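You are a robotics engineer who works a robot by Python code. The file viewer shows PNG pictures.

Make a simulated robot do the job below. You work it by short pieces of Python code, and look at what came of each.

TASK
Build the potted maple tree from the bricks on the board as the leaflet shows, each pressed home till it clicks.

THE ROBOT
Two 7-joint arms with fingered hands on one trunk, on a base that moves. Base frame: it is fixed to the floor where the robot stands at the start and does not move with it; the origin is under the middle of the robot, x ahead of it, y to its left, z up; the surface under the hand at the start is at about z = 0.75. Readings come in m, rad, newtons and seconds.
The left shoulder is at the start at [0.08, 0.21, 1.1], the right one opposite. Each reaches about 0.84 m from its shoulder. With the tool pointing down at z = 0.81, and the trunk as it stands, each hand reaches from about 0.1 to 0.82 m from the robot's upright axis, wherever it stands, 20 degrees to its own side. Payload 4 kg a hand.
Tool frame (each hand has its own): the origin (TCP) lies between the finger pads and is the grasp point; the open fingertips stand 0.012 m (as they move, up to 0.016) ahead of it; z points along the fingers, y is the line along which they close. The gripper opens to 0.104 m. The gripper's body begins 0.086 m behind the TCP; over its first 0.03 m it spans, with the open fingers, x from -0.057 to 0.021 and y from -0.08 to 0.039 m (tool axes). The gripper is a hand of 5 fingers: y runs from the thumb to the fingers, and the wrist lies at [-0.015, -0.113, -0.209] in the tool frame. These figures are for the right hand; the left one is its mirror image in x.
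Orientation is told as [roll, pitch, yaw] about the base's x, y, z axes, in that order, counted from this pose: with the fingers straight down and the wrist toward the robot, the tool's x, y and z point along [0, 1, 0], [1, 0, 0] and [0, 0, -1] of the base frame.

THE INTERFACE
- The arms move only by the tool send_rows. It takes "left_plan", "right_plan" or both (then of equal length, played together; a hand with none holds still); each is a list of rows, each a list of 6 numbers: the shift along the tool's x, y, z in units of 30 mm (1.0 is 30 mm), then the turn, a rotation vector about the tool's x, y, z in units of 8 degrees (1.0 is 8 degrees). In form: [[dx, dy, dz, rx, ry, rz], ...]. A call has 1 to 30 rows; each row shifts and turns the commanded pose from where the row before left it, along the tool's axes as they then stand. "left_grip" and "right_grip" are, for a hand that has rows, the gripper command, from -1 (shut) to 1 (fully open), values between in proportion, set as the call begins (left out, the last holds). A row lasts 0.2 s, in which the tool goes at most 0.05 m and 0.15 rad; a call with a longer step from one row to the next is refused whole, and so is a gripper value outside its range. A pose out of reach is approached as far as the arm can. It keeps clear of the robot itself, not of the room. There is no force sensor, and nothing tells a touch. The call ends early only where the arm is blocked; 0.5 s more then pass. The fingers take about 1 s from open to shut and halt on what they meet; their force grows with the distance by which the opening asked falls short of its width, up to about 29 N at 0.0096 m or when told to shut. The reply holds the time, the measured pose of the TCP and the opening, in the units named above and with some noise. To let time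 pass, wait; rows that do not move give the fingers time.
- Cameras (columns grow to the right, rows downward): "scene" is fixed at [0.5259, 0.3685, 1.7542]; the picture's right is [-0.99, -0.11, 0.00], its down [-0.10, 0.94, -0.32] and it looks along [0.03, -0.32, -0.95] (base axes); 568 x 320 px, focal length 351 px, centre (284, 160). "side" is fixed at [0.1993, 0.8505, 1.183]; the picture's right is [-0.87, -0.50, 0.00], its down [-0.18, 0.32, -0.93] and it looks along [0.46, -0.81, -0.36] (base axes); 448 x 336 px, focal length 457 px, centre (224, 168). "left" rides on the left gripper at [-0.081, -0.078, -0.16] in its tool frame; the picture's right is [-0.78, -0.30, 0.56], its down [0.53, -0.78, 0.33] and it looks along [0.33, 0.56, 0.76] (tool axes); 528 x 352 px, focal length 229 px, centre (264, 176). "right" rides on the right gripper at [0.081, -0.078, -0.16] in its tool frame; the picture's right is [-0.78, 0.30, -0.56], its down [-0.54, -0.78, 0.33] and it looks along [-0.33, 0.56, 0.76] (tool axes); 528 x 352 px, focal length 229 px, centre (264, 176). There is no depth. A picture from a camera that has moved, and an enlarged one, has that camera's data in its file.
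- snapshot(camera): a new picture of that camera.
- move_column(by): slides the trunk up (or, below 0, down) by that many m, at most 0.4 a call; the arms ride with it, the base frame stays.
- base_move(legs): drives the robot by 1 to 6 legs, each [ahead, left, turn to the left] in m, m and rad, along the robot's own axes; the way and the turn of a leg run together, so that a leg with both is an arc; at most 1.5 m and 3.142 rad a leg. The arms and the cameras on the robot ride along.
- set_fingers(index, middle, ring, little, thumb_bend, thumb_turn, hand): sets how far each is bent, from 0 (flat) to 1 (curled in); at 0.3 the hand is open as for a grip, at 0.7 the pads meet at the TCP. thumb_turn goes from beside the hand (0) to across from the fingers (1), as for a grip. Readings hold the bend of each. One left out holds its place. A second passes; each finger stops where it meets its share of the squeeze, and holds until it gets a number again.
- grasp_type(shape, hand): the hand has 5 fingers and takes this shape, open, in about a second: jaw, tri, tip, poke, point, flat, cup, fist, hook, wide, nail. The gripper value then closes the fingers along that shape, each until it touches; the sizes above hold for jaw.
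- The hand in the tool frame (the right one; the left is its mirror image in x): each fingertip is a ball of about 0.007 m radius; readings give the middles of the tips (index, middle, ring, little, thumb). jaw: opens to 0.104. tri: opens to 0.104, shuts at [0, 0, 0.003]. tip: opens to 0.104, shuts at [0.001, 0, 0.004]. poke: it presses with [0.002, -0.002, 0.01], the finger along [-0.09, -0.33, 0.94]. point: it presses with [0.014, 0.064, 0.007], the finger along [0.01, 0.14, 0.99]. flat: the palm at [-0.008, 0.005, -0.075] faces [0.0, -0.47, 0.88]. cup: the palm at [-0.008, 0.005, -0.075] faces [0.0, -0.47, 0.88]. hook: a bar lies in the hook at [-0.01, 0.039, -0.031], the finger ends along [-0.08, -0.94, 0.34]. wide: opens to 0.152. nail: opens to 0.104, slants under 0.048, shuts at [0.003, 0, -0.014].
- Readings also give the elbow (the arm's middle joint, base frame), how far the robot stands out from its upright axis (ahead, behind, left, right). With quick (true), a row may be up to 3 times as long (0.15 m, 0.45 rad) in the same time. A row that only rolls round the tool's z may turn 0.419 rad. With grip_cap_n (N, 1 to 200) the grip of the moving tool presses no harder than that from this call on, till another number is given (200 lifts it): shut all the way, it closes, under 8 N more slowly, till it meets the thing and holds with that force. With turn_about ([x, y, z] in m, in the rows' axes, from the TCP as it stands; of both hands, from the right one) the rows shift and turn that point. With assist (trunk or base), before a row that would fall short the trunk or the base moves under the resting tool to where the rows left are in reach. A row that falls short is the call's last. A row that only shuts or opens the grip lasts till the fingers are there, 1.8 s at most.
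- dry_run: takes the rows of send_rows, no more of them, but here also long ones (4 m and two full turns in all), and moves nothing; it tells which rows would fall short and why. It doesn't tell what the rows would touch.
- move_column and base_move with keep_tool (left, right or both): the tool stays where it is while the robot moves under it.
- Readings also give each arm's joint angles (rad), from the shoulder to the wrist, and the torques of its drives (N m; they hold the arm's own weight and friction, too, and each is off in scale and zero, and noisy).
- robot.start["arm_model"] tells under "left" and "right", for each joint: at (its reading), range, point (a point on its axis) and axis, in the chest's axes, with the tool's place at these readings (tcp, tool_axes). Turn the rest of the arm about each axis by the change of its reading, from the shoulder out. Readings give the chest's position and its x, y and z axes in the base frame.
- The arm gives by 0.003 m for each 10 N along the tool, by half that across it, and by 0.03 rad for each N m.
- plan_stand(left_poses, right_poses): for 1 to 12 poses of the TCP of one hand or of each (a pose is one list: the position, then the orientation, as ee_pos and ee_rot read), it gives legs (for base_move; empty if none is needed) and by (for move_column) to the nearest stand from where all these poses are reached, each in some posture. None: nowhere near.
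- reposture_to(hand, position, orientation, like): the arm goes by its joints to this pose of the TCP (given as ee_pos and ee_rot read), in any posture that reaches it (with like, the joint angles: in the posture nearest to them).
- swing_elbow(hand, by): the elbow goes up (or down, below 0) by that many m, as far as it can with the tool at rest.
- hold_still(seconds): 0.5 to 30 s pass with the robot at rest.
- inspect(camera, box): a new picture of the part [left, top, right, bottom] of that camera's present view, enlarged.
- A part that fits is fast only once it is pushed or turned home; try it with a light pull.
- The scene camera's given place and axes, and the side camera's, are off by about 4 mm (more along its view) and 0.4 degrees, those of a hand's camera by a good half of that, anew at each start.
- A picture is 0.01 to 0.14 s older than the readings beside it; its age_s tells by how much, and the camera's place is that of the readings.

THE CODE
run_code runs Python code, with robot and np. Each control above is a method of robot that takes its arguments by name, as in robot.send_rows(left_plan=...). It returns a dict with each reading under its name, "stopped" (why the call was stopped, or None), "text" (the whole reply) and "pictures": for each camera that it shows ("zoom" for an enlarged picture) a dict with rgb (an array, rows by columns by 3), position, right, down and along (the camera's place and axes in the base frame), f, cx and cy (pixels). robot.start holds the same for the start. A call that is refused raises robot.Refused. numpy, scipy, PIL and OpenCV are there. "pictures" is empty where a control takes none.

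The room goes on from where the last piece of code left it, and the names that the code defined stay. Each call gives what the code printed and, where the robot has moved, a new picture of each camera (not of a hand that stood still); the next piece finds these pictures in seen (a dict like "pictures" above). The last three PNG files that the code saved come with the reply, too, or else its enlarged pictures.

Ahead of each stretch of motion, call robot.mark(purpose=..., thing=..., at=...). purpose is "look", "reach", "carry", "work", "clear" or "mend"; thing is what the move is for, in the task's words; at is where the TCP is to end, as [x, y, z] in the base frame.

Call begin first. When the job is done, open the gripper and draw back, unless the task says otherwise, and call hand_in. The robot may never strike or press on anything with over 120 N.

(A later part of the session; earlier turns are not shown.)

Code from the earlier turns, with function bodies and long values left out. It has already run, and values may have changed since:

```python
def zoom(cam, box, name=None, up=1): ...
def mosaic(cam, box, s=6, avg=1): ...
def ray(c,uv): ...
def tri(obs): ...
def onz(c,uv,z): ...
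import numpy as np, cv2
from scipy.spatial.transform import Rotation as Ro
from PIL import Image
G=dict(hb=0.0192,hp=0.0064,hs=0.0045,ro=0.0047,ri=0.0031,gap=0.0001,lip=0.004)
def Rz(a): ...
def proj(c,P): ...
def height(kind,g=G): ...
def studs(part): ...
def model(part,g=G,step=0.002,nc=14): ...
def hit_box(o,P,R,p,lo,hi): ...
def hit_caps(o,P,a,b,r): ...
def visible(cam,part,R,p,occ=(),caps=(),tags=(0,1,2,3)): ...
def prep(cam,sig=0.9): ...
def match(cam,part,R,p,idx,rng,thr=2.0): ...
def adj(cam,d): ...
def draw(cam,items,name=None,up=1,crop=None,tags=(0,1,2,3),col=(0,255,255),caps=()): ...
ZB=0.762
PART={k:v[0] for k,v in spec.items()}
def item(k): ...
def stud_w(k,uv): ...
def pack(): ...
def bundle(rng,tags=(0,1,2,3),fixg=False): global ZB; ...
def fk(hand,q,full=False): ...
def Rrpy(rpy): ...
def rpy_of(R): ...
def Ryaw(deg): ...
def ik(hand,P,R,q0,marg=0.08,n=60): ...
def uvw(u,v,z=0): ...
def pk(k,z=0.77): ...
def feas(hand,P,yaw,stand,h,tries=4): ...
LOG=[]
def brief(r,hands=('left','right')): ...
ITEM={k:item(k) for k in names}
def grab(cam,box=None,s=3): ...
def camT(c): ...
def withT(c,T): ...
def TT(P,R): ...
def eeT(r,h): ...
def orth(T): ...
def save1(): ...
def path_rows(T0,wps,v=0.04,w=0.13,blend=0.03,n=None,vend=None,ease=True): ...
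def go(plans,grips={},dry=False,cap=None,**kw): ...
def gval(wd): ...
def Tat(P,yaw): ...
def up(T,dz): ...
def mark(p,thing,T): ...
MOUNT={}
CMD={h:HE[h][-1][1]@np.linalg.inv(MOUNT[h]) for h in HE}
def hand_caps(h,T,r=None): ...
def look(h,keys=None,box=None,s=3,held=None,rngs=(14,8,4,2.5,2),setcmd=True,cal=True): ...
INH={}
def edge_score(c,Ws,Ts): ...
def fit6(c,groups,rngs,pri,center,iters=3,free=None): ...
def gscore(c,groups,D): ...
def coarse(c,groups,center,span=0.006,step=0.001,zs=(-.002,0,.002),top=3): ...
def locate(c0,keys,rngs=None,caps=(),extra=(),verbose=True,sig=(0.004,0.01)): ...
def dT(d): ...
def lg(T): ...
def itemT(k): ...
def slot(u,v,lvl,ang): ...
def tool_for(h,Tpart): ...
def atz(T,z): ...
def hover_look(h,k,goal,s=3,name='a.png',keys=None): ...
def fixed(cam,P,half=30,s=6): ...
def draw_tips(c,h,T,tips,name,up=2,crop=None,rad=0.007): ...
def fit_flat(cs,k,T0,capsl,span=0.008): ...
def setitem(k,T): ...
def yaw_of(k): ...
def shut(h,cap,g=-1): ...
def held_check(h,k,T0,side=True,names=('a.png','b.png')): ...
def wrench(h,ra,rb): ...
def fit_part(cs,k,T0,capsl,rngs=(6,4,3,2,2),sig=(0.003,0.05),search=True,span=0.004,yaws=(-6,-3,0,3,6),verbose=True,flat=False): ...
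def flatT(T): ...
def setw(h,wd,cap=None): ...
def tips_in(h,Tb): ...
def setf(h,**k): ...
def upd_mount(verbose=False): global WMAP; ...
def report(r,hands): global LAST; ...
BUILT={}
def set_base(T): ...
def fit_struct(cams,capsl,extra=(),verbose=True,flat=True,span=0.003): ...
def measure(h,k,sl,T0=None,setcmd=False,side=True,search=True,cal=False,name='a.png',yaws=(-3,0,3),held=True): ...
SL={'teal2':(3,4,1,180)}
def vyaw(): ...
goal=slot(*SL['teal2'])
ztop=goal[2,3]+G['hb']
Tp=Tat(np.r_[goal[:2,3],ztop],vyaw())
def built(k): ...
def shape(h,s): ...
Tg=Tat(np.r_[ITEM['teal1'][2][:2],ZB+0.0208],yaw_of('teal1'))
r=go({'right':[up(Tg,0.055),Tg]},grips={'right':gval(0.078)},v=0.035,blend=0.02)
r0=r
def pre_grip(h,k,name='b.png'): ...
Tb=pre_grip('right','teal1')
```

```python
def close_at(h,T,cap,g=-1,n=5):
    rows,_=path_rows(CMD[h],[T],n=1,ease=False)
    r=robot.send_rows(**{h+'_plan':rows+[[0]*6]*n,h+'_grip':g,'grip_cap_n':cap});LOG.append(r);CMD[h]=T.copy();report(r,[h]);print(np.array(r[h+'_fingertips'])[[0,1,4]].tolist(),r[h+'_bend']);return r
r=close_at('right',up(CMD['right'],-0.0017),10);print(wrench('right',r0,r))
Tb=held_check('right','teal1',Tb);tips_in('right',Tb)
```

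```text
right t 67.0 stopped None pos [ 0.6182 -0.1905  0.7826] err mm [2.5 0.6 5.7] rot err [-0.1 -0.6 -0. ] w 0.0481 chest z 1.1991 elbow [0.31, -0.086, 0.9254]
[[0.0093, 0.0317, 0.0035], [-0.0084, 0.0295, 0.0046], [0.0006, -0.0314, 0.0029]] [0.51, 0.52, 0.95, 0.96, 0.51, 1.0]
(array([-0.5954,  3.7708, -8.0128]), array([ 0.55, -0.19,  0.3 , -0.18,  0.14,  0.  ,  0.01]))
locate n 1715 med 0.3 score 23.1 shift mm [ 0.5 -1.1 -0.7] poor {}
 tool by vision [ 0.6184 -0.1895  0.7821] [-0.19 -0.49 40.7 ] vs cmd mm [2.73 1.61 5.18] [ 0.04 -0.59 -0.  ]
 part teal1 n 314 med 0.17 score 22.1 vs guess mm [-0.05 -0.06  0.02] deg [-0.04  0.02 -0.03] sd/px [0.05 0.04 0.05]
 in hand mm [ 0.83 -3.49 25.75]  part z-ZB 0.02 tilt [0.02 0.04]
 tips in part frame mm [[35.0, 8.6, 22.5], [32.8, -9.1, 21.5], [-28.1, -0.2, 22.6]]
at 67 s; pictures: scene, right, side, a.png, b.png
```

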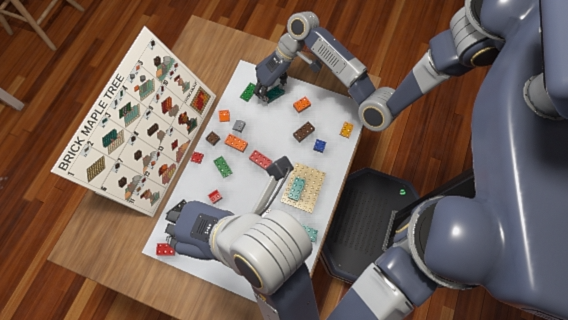

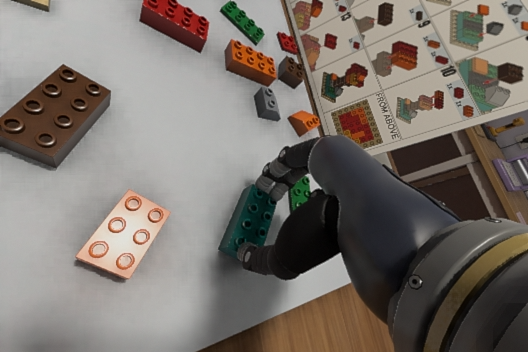

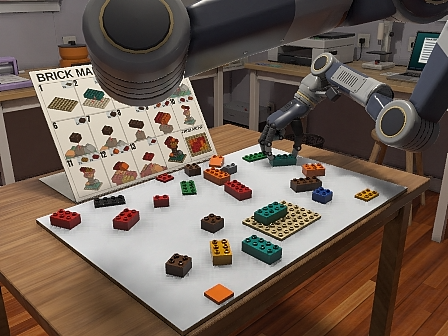

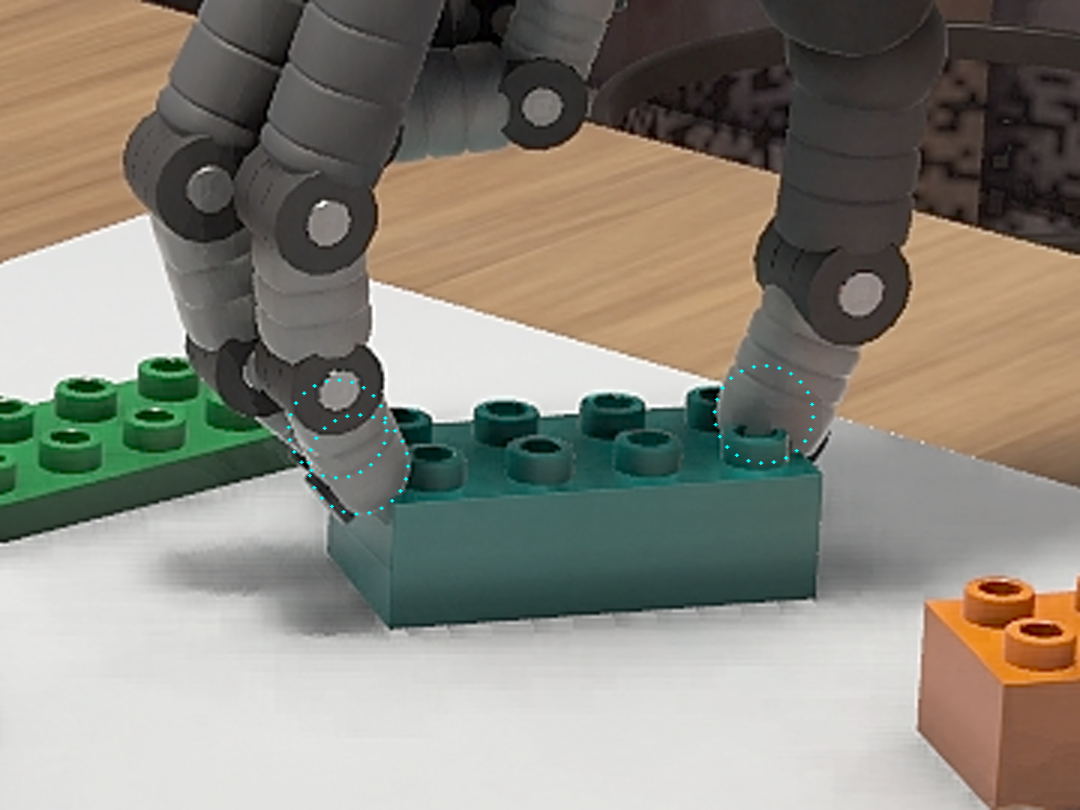

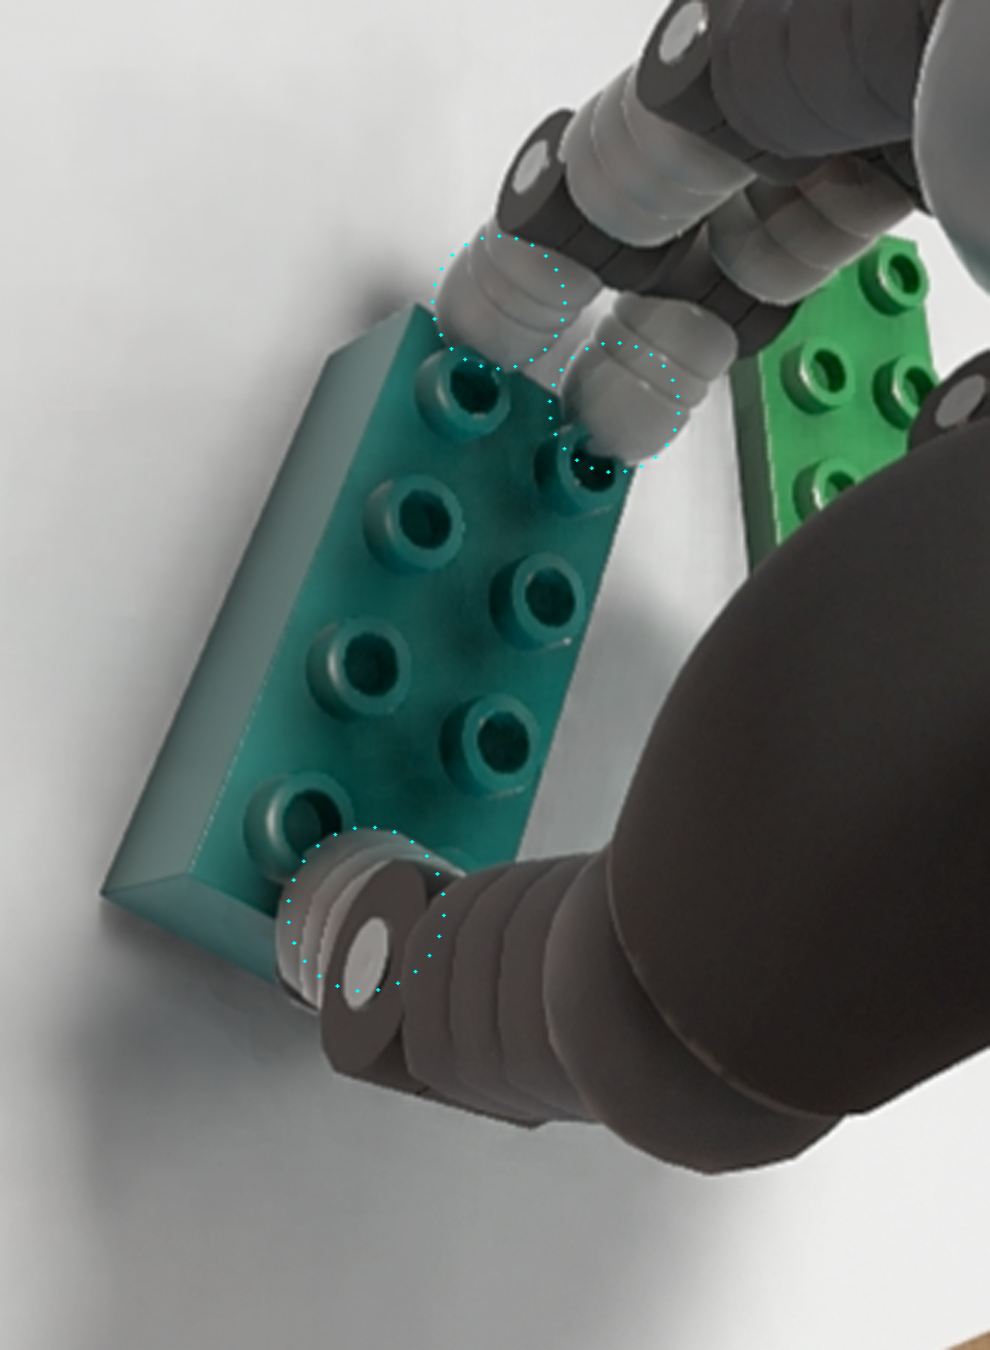

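```python
mark('carry','teal 2x4 brick',up(slot(*SL['teal1']),0.025))
r=go({'right':[up(CMD['right'],0.013)]},v=0.005,ease=False);print(np.array(r['right_fingertips'])[[0,1,4]].tolist(),r['right_bend'],wrench('right',r0,r))
Tb=held_check('right','teal1',up(Tb,0.003));tips_in('right',Tb)
```

```text
right t 68.1 stopped None pos [ 0.618  -0.1903  0.7902] err mm [2.3 0.8 0.3] rot err [ 0.   0.1 -0. ] w 0.0309 chest z 1.2001 elbow [0.3121, -0.0852, 0.9271]
[[0.0077, 0.0167, 0.0033], [-0.0092, 0.0198, 0.0024], [0.001, -0.0144, 0.0004]] [0.64, 0.61, 0.98, 0.99, 0.6, 1.0] (array([-0.2483,  0.4278, -0.4469]), array([ 0.58,  0.66, -0.22, -0.5 , -0.05, -0.03,  0.  ]))
locate n 1740 med 0.34 score 23.0 shift mm [-0.1 -0.5  0.6] poor {}
 tool by vision [ 0.6174 -0.1907  0.7903] [-0.05 -0.08 40.65] vs cmd mm [1.74 0.35 0.39] [-0.12 -0.2  -0.05]
 part teal1 n 363 med 0.21 score 21.2 vs guess mm [-4.99 -4.91 -2.98] deg [-0.09 -0.06  1.78] sd/px [0.04 0.05 0.06]
 in hand mm [ 0.61 -8.73 33.96]  part z-ZB 0.03 tilt [-0.04  0.14]
 tips in part frame mm [[25.6, 6.2, 30.7], [28.1, -10.7, 31.6], [-5.7, 0.5, 33.6]]
at 68 s; pictures: scene, right, side, a.png, b.png
```

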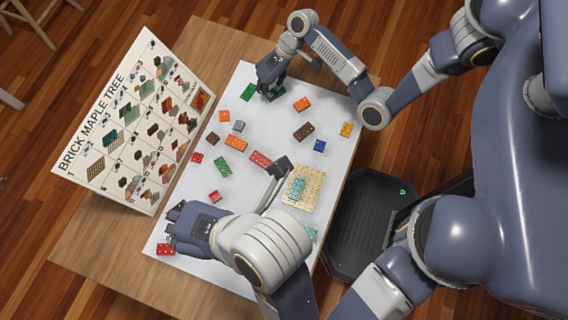

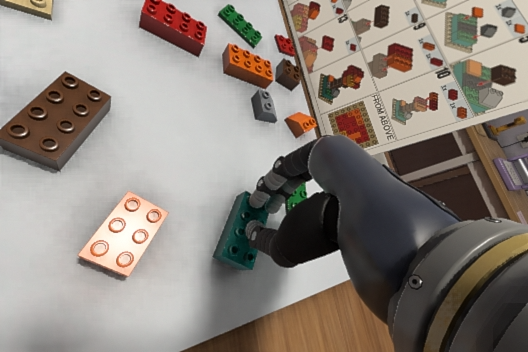

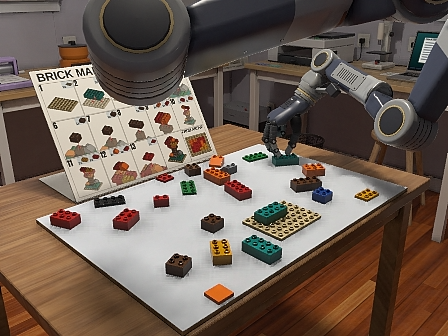

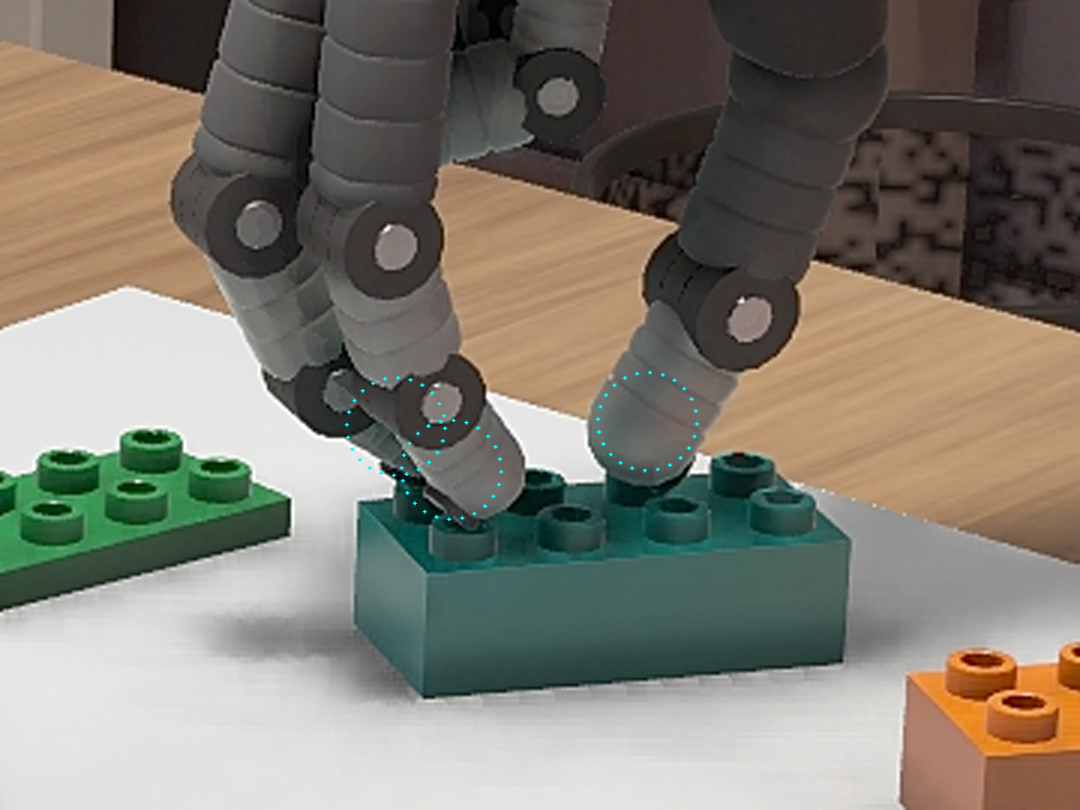

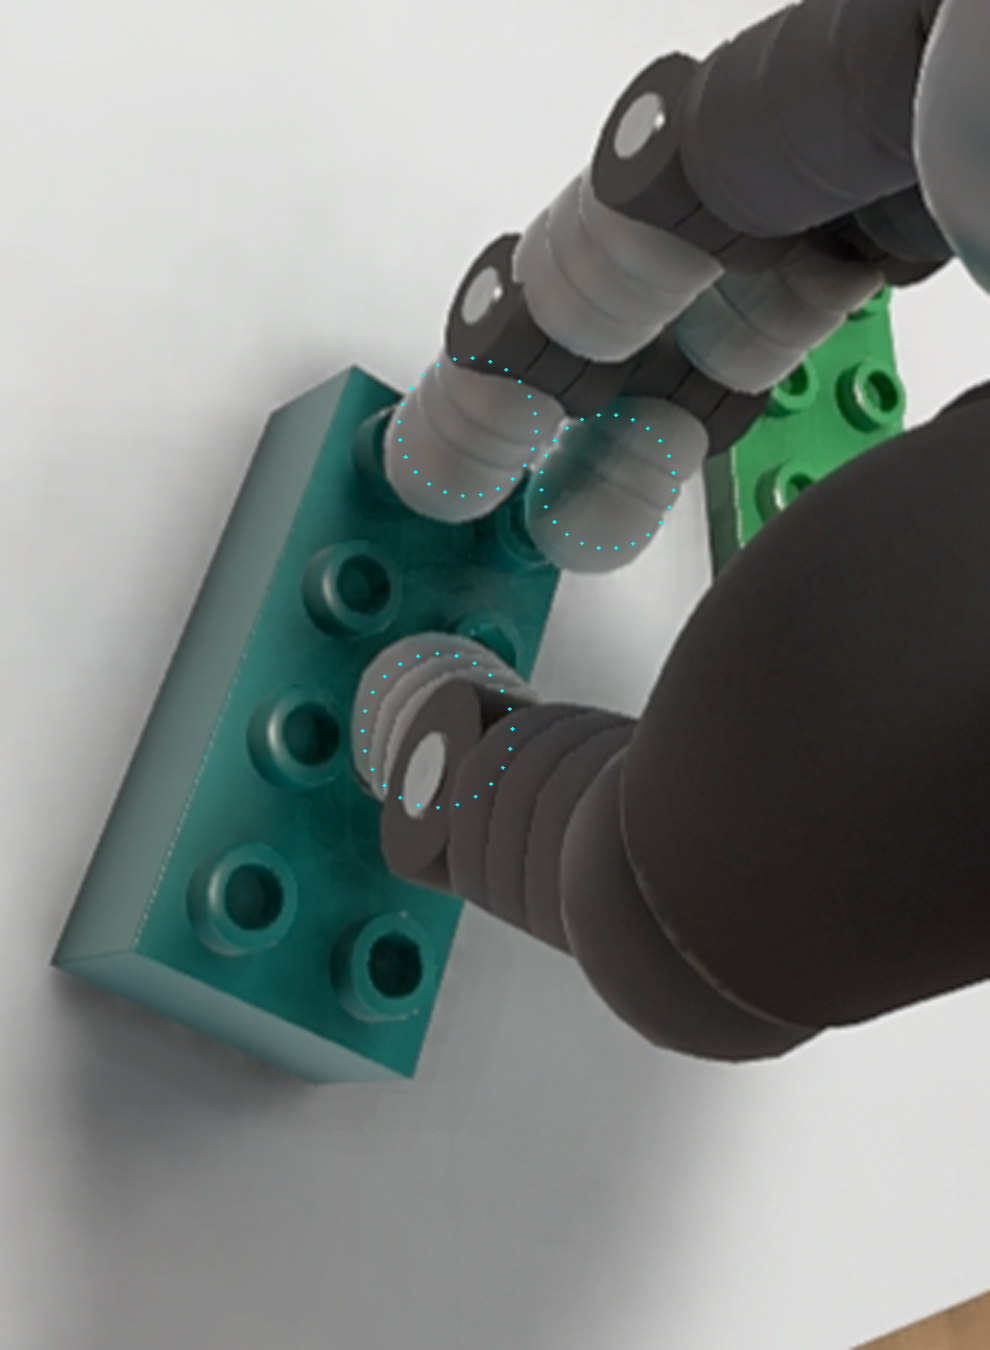

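```python
setitem('teal1',flatT(Tb))
Tg=Tat(np.r_[ITEM['teal1'][2][:2],ZB+0.0188+0.004],yaw_of('teal1')-90)
mark('mend','teal 2x4 brick',Tg)
r=go({'right':[up(CMD['right'],0.02),up(Tg,0.035)]},v=0.02,blend=0.008,grips={'right':gval(0.06)})
r=shape('right','nail');print(r['right_fingertips'],r['right_bend'])
r=setw('right',0.035,cap=5);print(r['right_fingertips'])
cf=look('right')
cs=fixed('side',CMD['right'][:3,3]-[0,0,0.005],25)
draw_tips(cs,'right',CMD['right'],r['right_fingertips'],'a.png',3)
draw_tips(cf,'right',CMD['right'],r['right_fingertips'],'b.png',3,crop=[620,450,950,900])
```

```text
right t 72.0 stopped None pos [ 0.6122 -0.1954  0.8129] err mm [ 1.7  0.6 -1.2] rot err [-0.1 -0.2  0.2] w 0.059 chest z 1.1999 elbow [0.2517, -0.0327, 0.9218]
right t 72.9 stopped None pos [ 0.6121 -0.1957  0.8129] err mm [ 1.6  0.3 -1.2] rot err [-0.1 -0.2  0.3] w 0.1018 chest z 1.1999 elbow [0.2536, -0.0317, 0.9196]
[[-0.0002, 0.0565, 0.003], [-0.0089, -0.004, -0.0423], [-0.0253, -0.0077, -0.0555], [-0.0356, -0.0095, -0.0609], [-0.0002, -0.0587, 0.0019]] [0.31, 0.9, 0.95, 0.96, 0.3, 0.97]
right t 75.0 stopped None pos [ 0.6121 -0.1957  0.8128] err mm [ 1.6  0.3 -1.3] rot err [-0.1 -0.2  0.3] w 0.0342 chest z 1.1999 elbow [0.2536, -0.0317, 0.9196]
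[[0.002, 0.0227, -0.0143], [-0.0091, -0.0039, -0.0484], [0.0015, -0.0256, -0.0151]] [0.7, 0.93, 0.96, 0.97, 0.48, 1.0] [-0.48, 9.18, -1.45, 4.53, -0.24, 0.62, -0.09]
[[0.002, 0.0227, -0.0143], [-0.0091, -0.0039, -0.0484], [-0.0259, -0.0073, -0.0564], [-0.0367, -0.0087, -0.0634], [0.0015, -0.0256, -0.0151]]
locate n 926 med 0.17 score 22.9 shift mm [ 4.4  2.4 -0.4] poor {}
 tool by vision [ 0.6113 -0.1968  0.8129] [  0.1   -0.46 -47.27] vs cmd mm [ 0.83 -0.85 -1.15] [-0.27 -0.38  0.28]
at 75 s; pictures: scene, right, side, a.png, b.png
```

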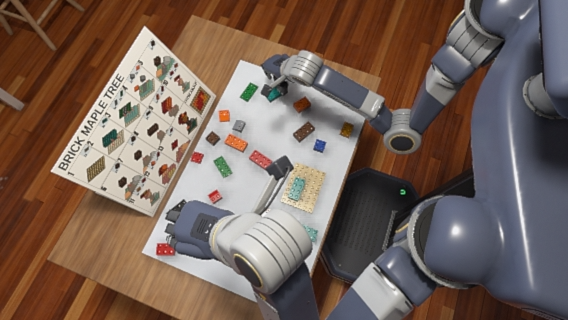

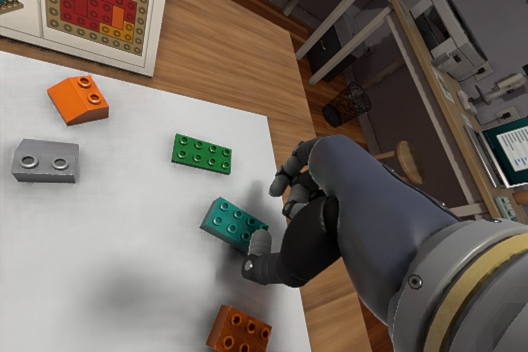

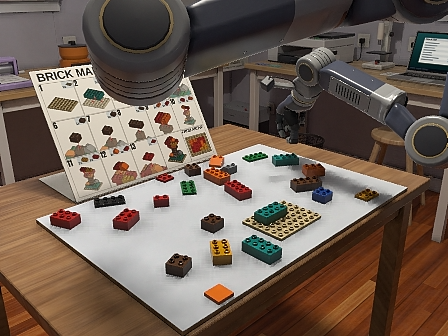

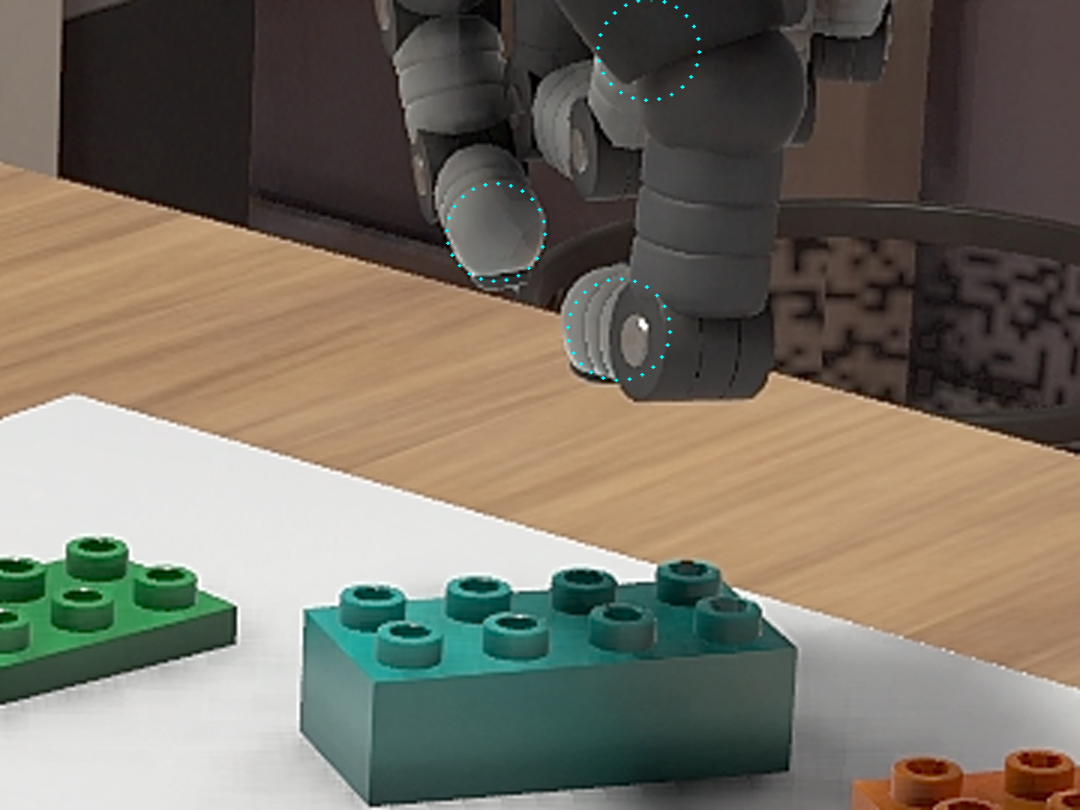

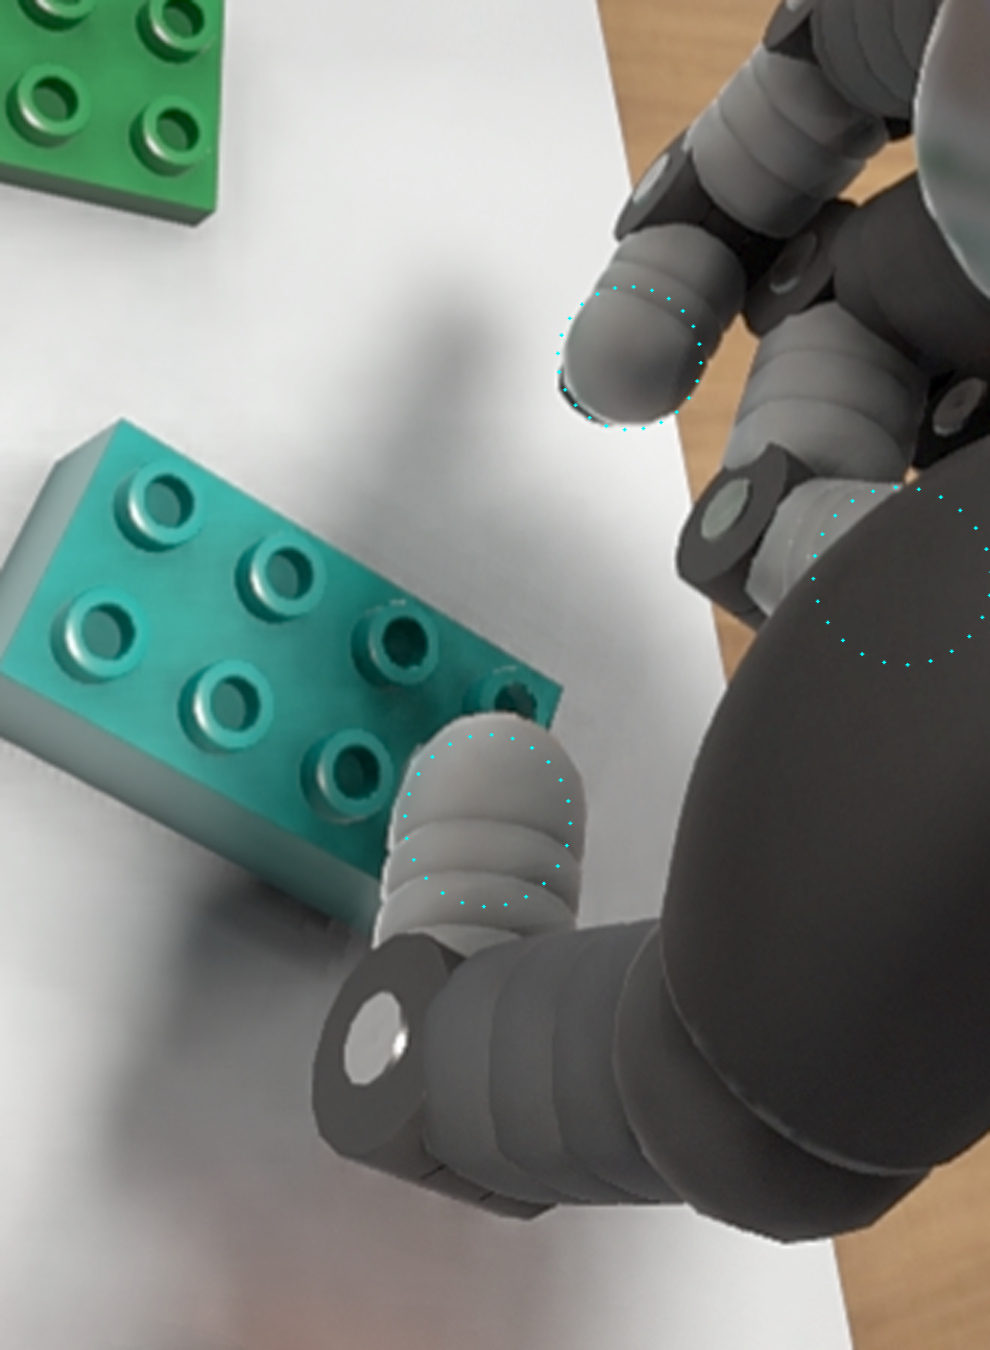

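```python
def nail_pose(h,k,yaw,zn,off=(0,0)):
    """tool pose with the nails' undersides zn above the part's bottom, pinch centred on off (part frame)"""
    T=itemT(k);P=T[:3,3]+T[:3,:3]@[off[0],off[1],zn-0.0065];R=Ryaw(yaw)
    return TT(P-R@[0.0018*(1 if h=='right' else -1),-0.001,0],R)
Tg=nail_pose('right','teal1',yaw_of('teal1')-90,0.0185)
mark('mend','teal 2x4 brick',Tg)
r=go({'right':[up(Tg,0.02),up(Tg,0.006),Tg]},v=0.01,blend=0.003,grips={'right':gval(0.025)});r0=r
print(r['right_fingertips'])
Tb=held_check('right','teal1',itemT('teal1'));tips_in('right',Tb)
```

```text
right t 76.5 stopped None pos [ 0.6112 -0.1977  0.7678] err mm [ 1.4  0.2 -0.5] rot err [ 0.3  0.3 -0.3] w 0.0245 chest z 1.1999 elbow [0.237, -0.0414, 0.9118]
[[0.0034, 0.0199, -0.0132], [-0.0093, -0.0039, -0.0474], [-0.0252, -0.0066, -0.0543], [-0.036, -0.0077, -0.0621], [0.0019, -0.0203, -0.0149]]
locate n 605 med 0.22 score 22.9 shift mm [ 1.8  1.3 -1.2] poor {}
 tool by vision [ 0.6095 -0.1981  0.768 ] [ -0.22   0.35 -47.81] vs cmd mm [-0.25 -0.18 -0.22] [ 0.12  0.4  -0.26]
 part teal1 n 315 med 0.18 score 22.5 vs guess mm [ 0.02  0.04 -0.05] deg [-0.16 -0.06 -0.24] sd/px [0.04 0.07 0.08]
 in hand mm [ 2.19 -0.91 11.82]  part z-ZB -0.05 tilt [-0.06  0.16]
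 tips in part frame mm [[1.3, -21.0, 24.8], [-11.3, 2.5, 59.3], [-0.2, 19.1, 26.9]]
at 77 s; pictures: scene, right, side, a.png, b.png
```

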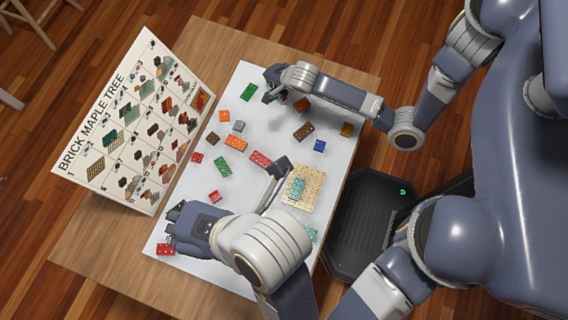

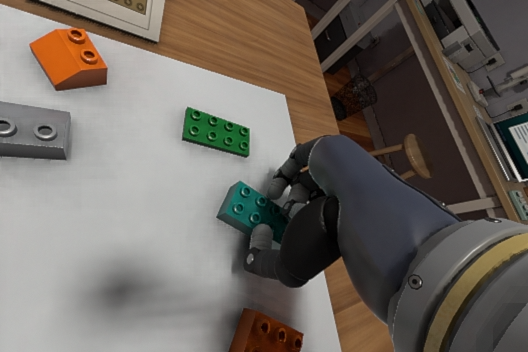

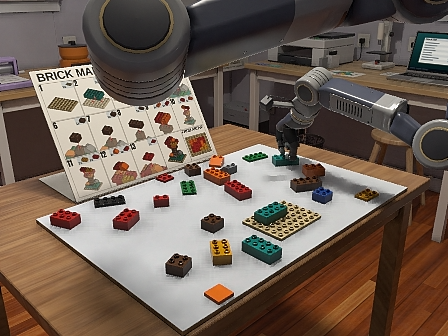

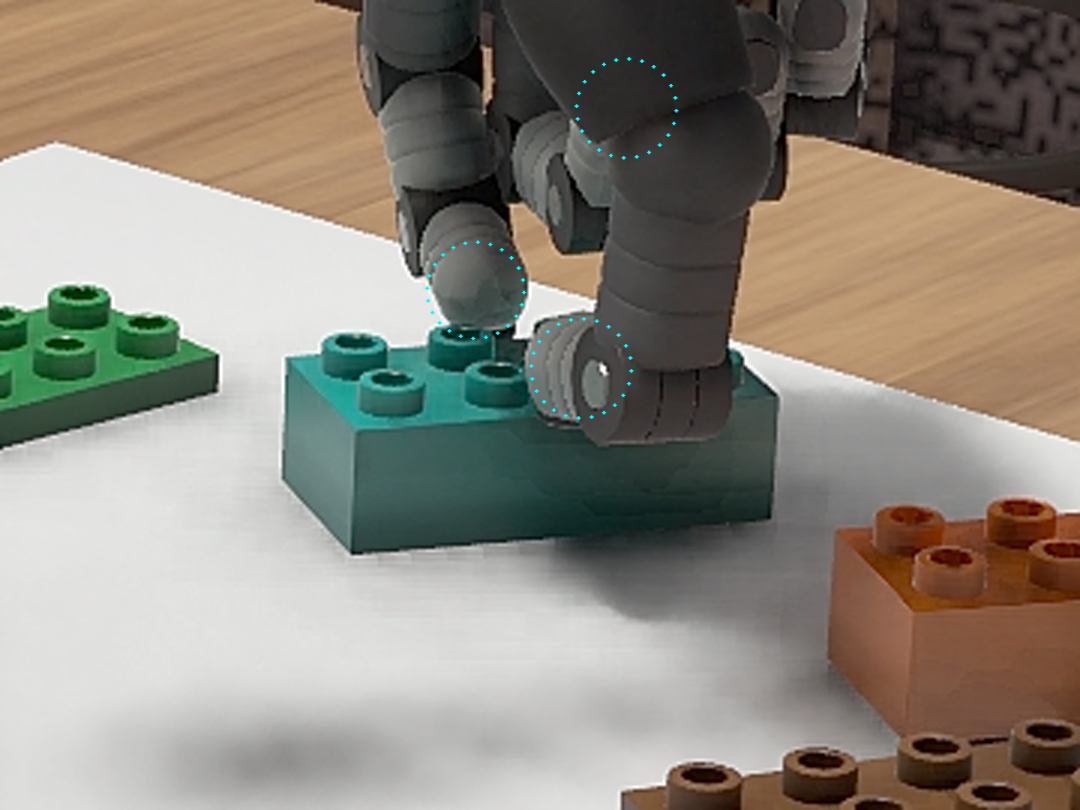

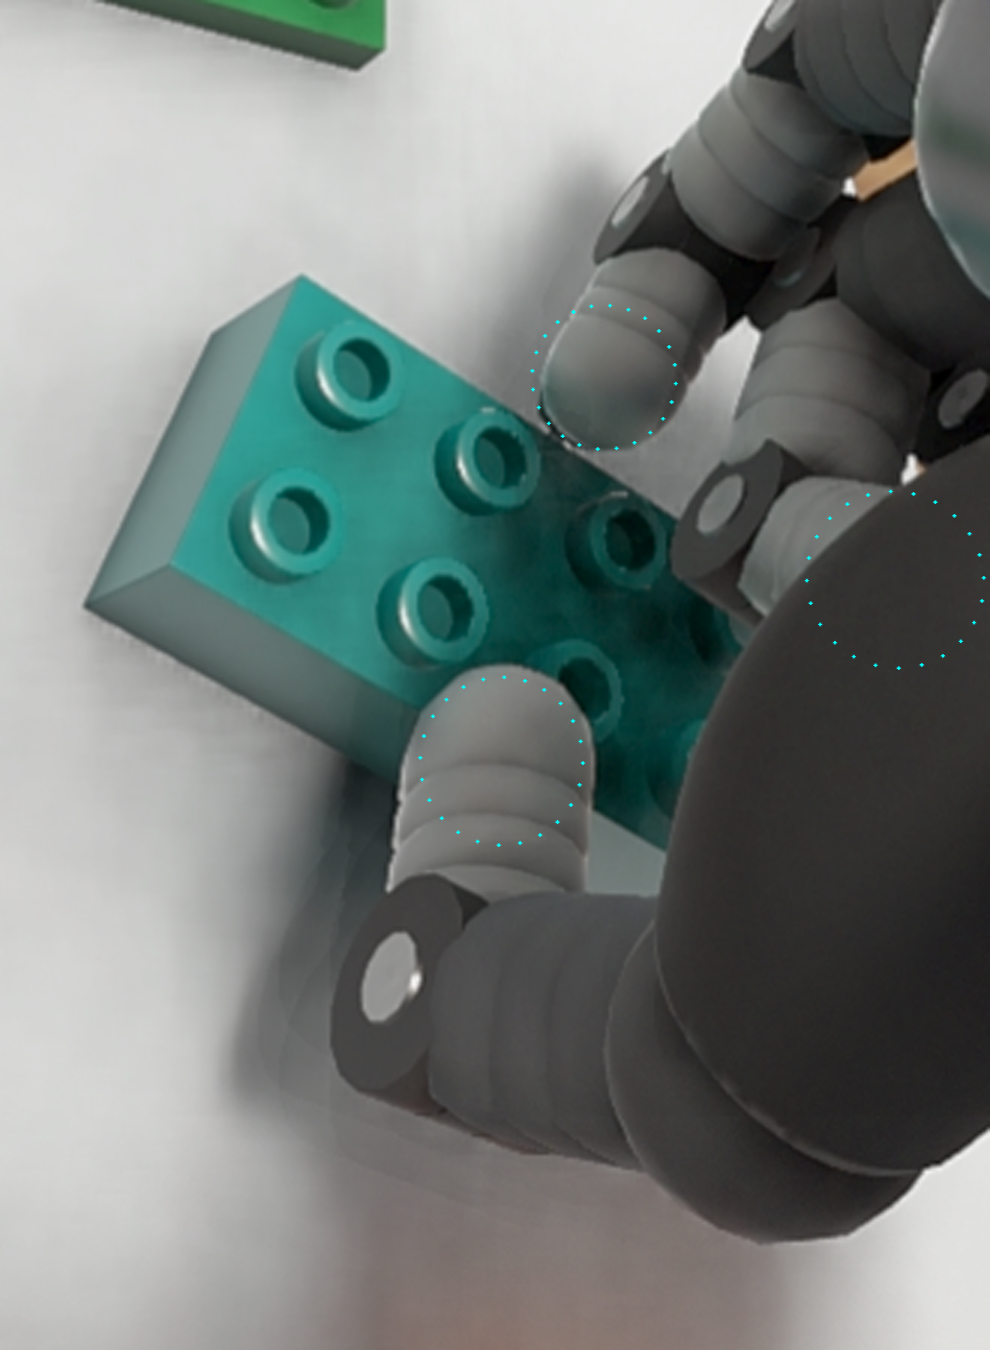

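```python
mark('reach','teal brick',Tg)
r1=shut('right',5)
print(r1['text'][:1500] if isinstance(r1,dict) else r1)
held_check('right','teal1',Tb)
```

```text
right t 77.8 stopped None pos [ 0.6108 -0.1975  0.7683] err mm [1.  0.4 0. ] rot err [ 0.3  0.2 -0.3] w 0.013 chest z 1.1988 elbow [0.2404, -0.0432, 0.9138]
[[0.0031, 0.0116, -0.0147], [-0.0082, -0.0042, -0.0529], [0.0032, -0.014, -0.0174]] [0.74, 0.97, 0.99, 0.99, 0.5, 1.0]
clock: 77.8
left_ee_pos: [0.643, 0.293, 1.1631]
left_ee_rot: [-0.002, 0.003, -0.246]
left_gripper_width: 0.1036
left_shape: jaw
left_bend: [0.3, 0.3, 0.3, 0.3, 0.3, 0.97]
left_fingertips: [[-0.0066, 0.0579, 0.0034], [0.011, 0.0599, 0.0045], [0.0282, 0.06, -0.0003], [0.0427, 0.0572, -0.0187], [0.0, -0.0583, 0.0017]]
left_joint angles: [1.07, 1.403, -0.621, 1.948, 1.255, -2.012, 0.543]
left_joint torques: [0.56, 10.6, 1.59, -1.33, -0.5, 0.8, 0.05]
left_elbow: [0.4796, 0.5081, 1.1349]
right_ee_pos: [0.6079, -0.1965, 0.7718]
right_ee_rot: [0.0, 0.006, -0.835]
right_gripper_width: 0.013
right_shape: nail
right_bend: [0.74, 0.97, 0.99, 0.99, 0.5, 1.0]
right_fingertips: [[0.0031, 0.0116, -0.0147], [-0.0082, -0.0042, -0.0529], [-0.0249, -0.0071, -0.061], [-0.0367, -0.0072, -0.0669], [0.0032, -0.014, -0.0174]]
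right_joint angles: [-1.052, 0.344, 1.037, 1.567, -0.656, -1.204, 0.614]
right_joint torques: [-0.2, 8.8, -1.35, 4.77, -0.13, 0.64, -0.02]
right_elbow: [0.2404, -0.0432, 0.9138]
right joints allow a turn about the tool's z of: [2.443, -3.665]
trunk travel left (down, up): [-0.574, 0.266]
robot x, y, heading: [0.1605, 0.1047, -0.246]
stands out: [0.558, 0.27, 0.549, 0.297]
chest position: [0.1632, 0.1015, 1.1988]
chest axes: [[0.9697, -0.2444, -0.0018], [0.2444, 0.9697, -0.0011], [0.002, 0.0006, 1.0]]
locate n 607 med 0.21 score 23.0 shift mm [ 1.7  1.4 -1.2] poor {}
 tool by vision [ 0.6091 -0.1979  0.7686] [ -0.21   0.28 -47.82] vs cmd mm [-0.68  0.02  0.3 ] [ 0.06  0.34 -0.27]
 part teal1 n 299 med 0.18 score 21.8 vs guess mm [ 2.35 -1.09  0.52] deg [ 1.36  1.21 -1.81] sd/px [0.04 0.08 0.08]
 in hand mm [ 3.39  1.89 11.8 ]  part z-ZB 0.48 tilt [ 1.14 -1.22]
at 78 s; pictures: scene, right, side, a.png, b.png
```

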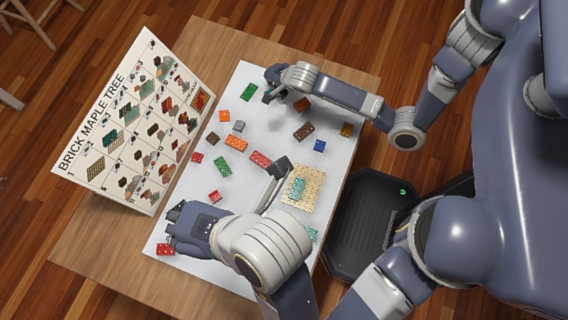

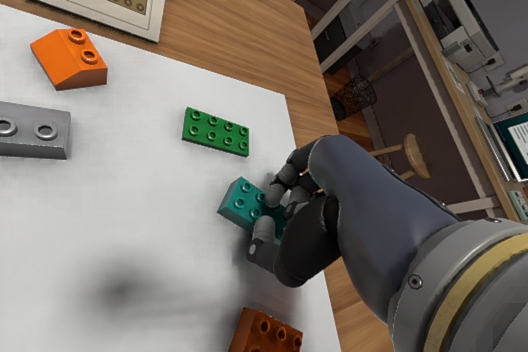

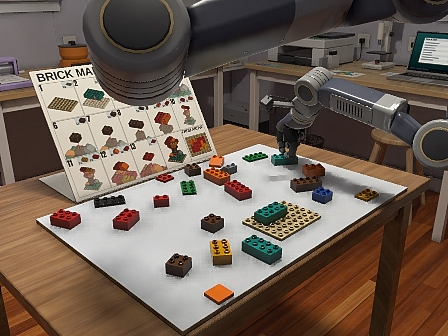

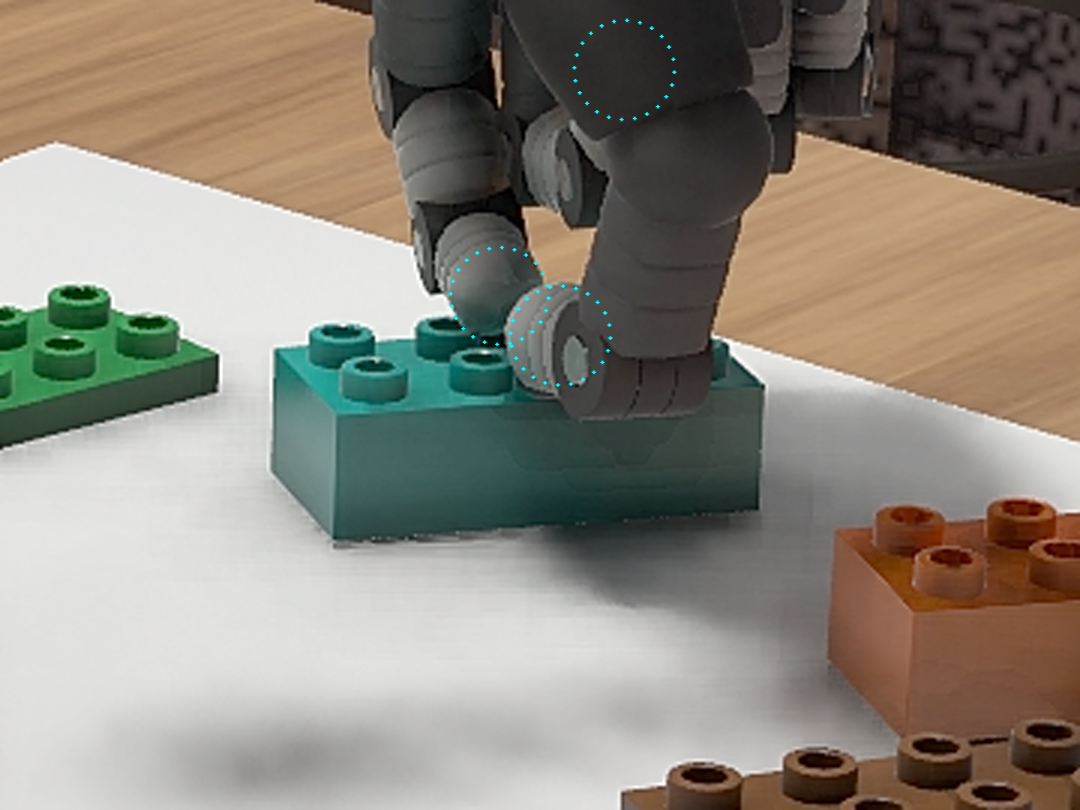

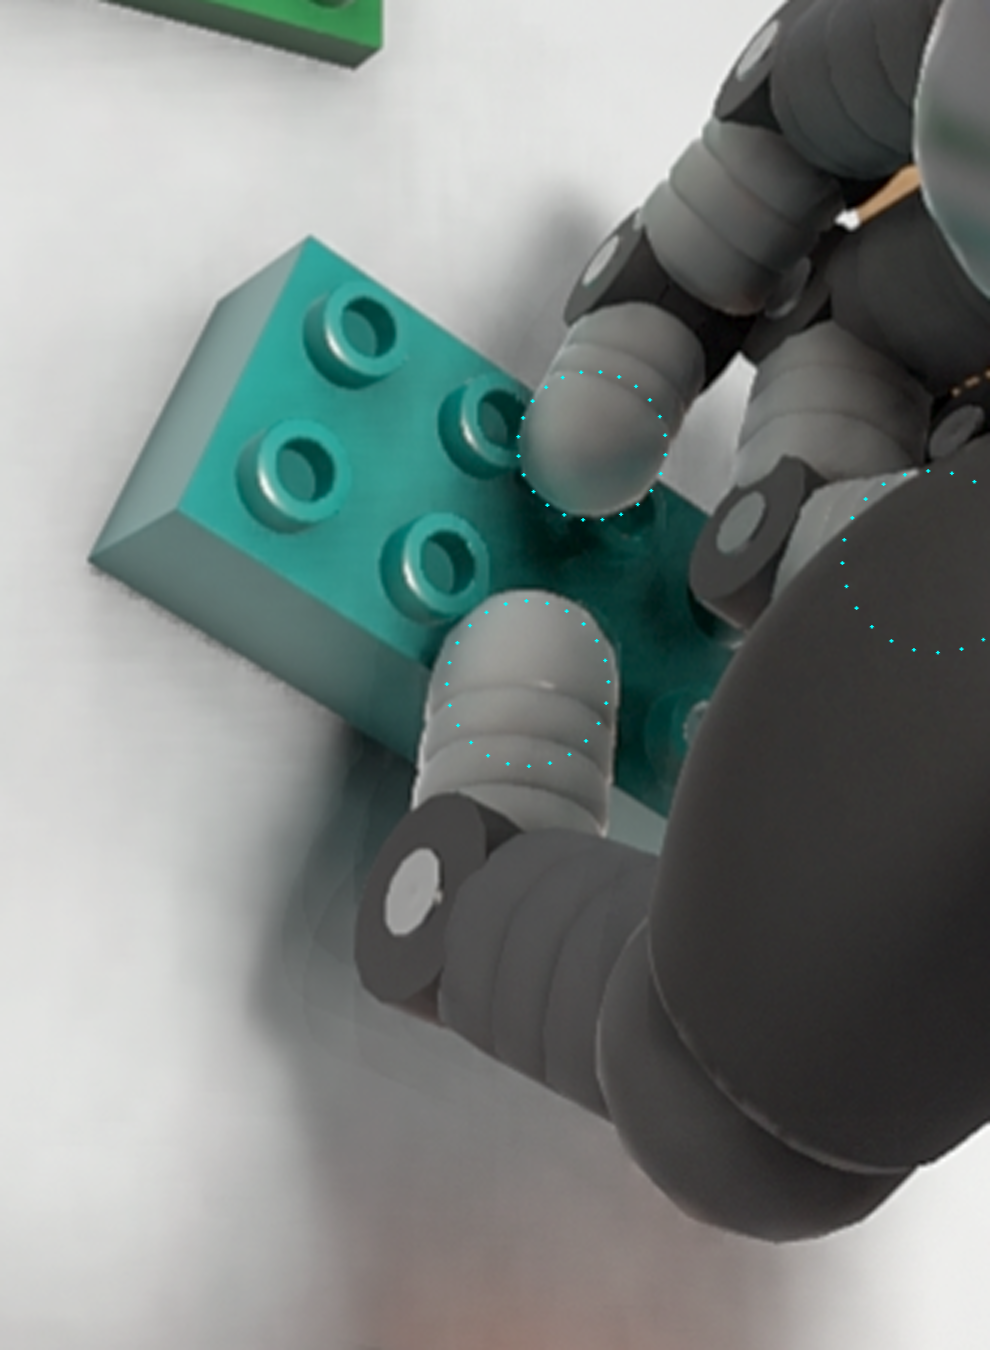

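```python
T1=up(CMD['right'],0.016)
mark('carry','teal brick',T1)
r2=go({'right':[T1]},v=0.008,ease=False)
print(r2['right_gripper_width'],r2['right_fingertips'][0],r2['right_fingertips'][4])
held_check('right','teal1',CMD['right']@INH['right'] if not isinstance(INH['right'],tuple) else Tb)
```

```text
right t 78.7 stopped None pos [ 0.6093 -0.1958  0.7836] err mm [-0.5  2.1 -0.7] rot err [ 0.3  0.2 -0.2] w 0.0001 chest z 1.1988 elbow [0.2437, -0.0421, 0.9162]
0.0001 [0.0043, 0.0056, -0.0143] [0.002, -0.008, -0.0143]
locate n 638 med 0.22 score 23.1 shift mm [ 2.7  2.1 -1.4] poor {}
 tool by vision [ 0.6094 -0.1974  0.7839] [ -0.24   0.28 -47.8 ] vs cmd mm [-0.37  0.5  -0.32] [ 0.05  0.37 -0.24]
 part teal1 n 173 med 0.57 score 10.3 vs guess mm [-1.81  6.98 -3.22] deg [3.06 4.98 0.97] sd/px [0.08 0.12 0.16]
 in hand mm [ 6.74 -3.82 14.7 ]  part z-ZB 12.98 tilt [ 5.8  -4.15]
at 79 s; pictures: scene, right, side, a.png, b.png
```

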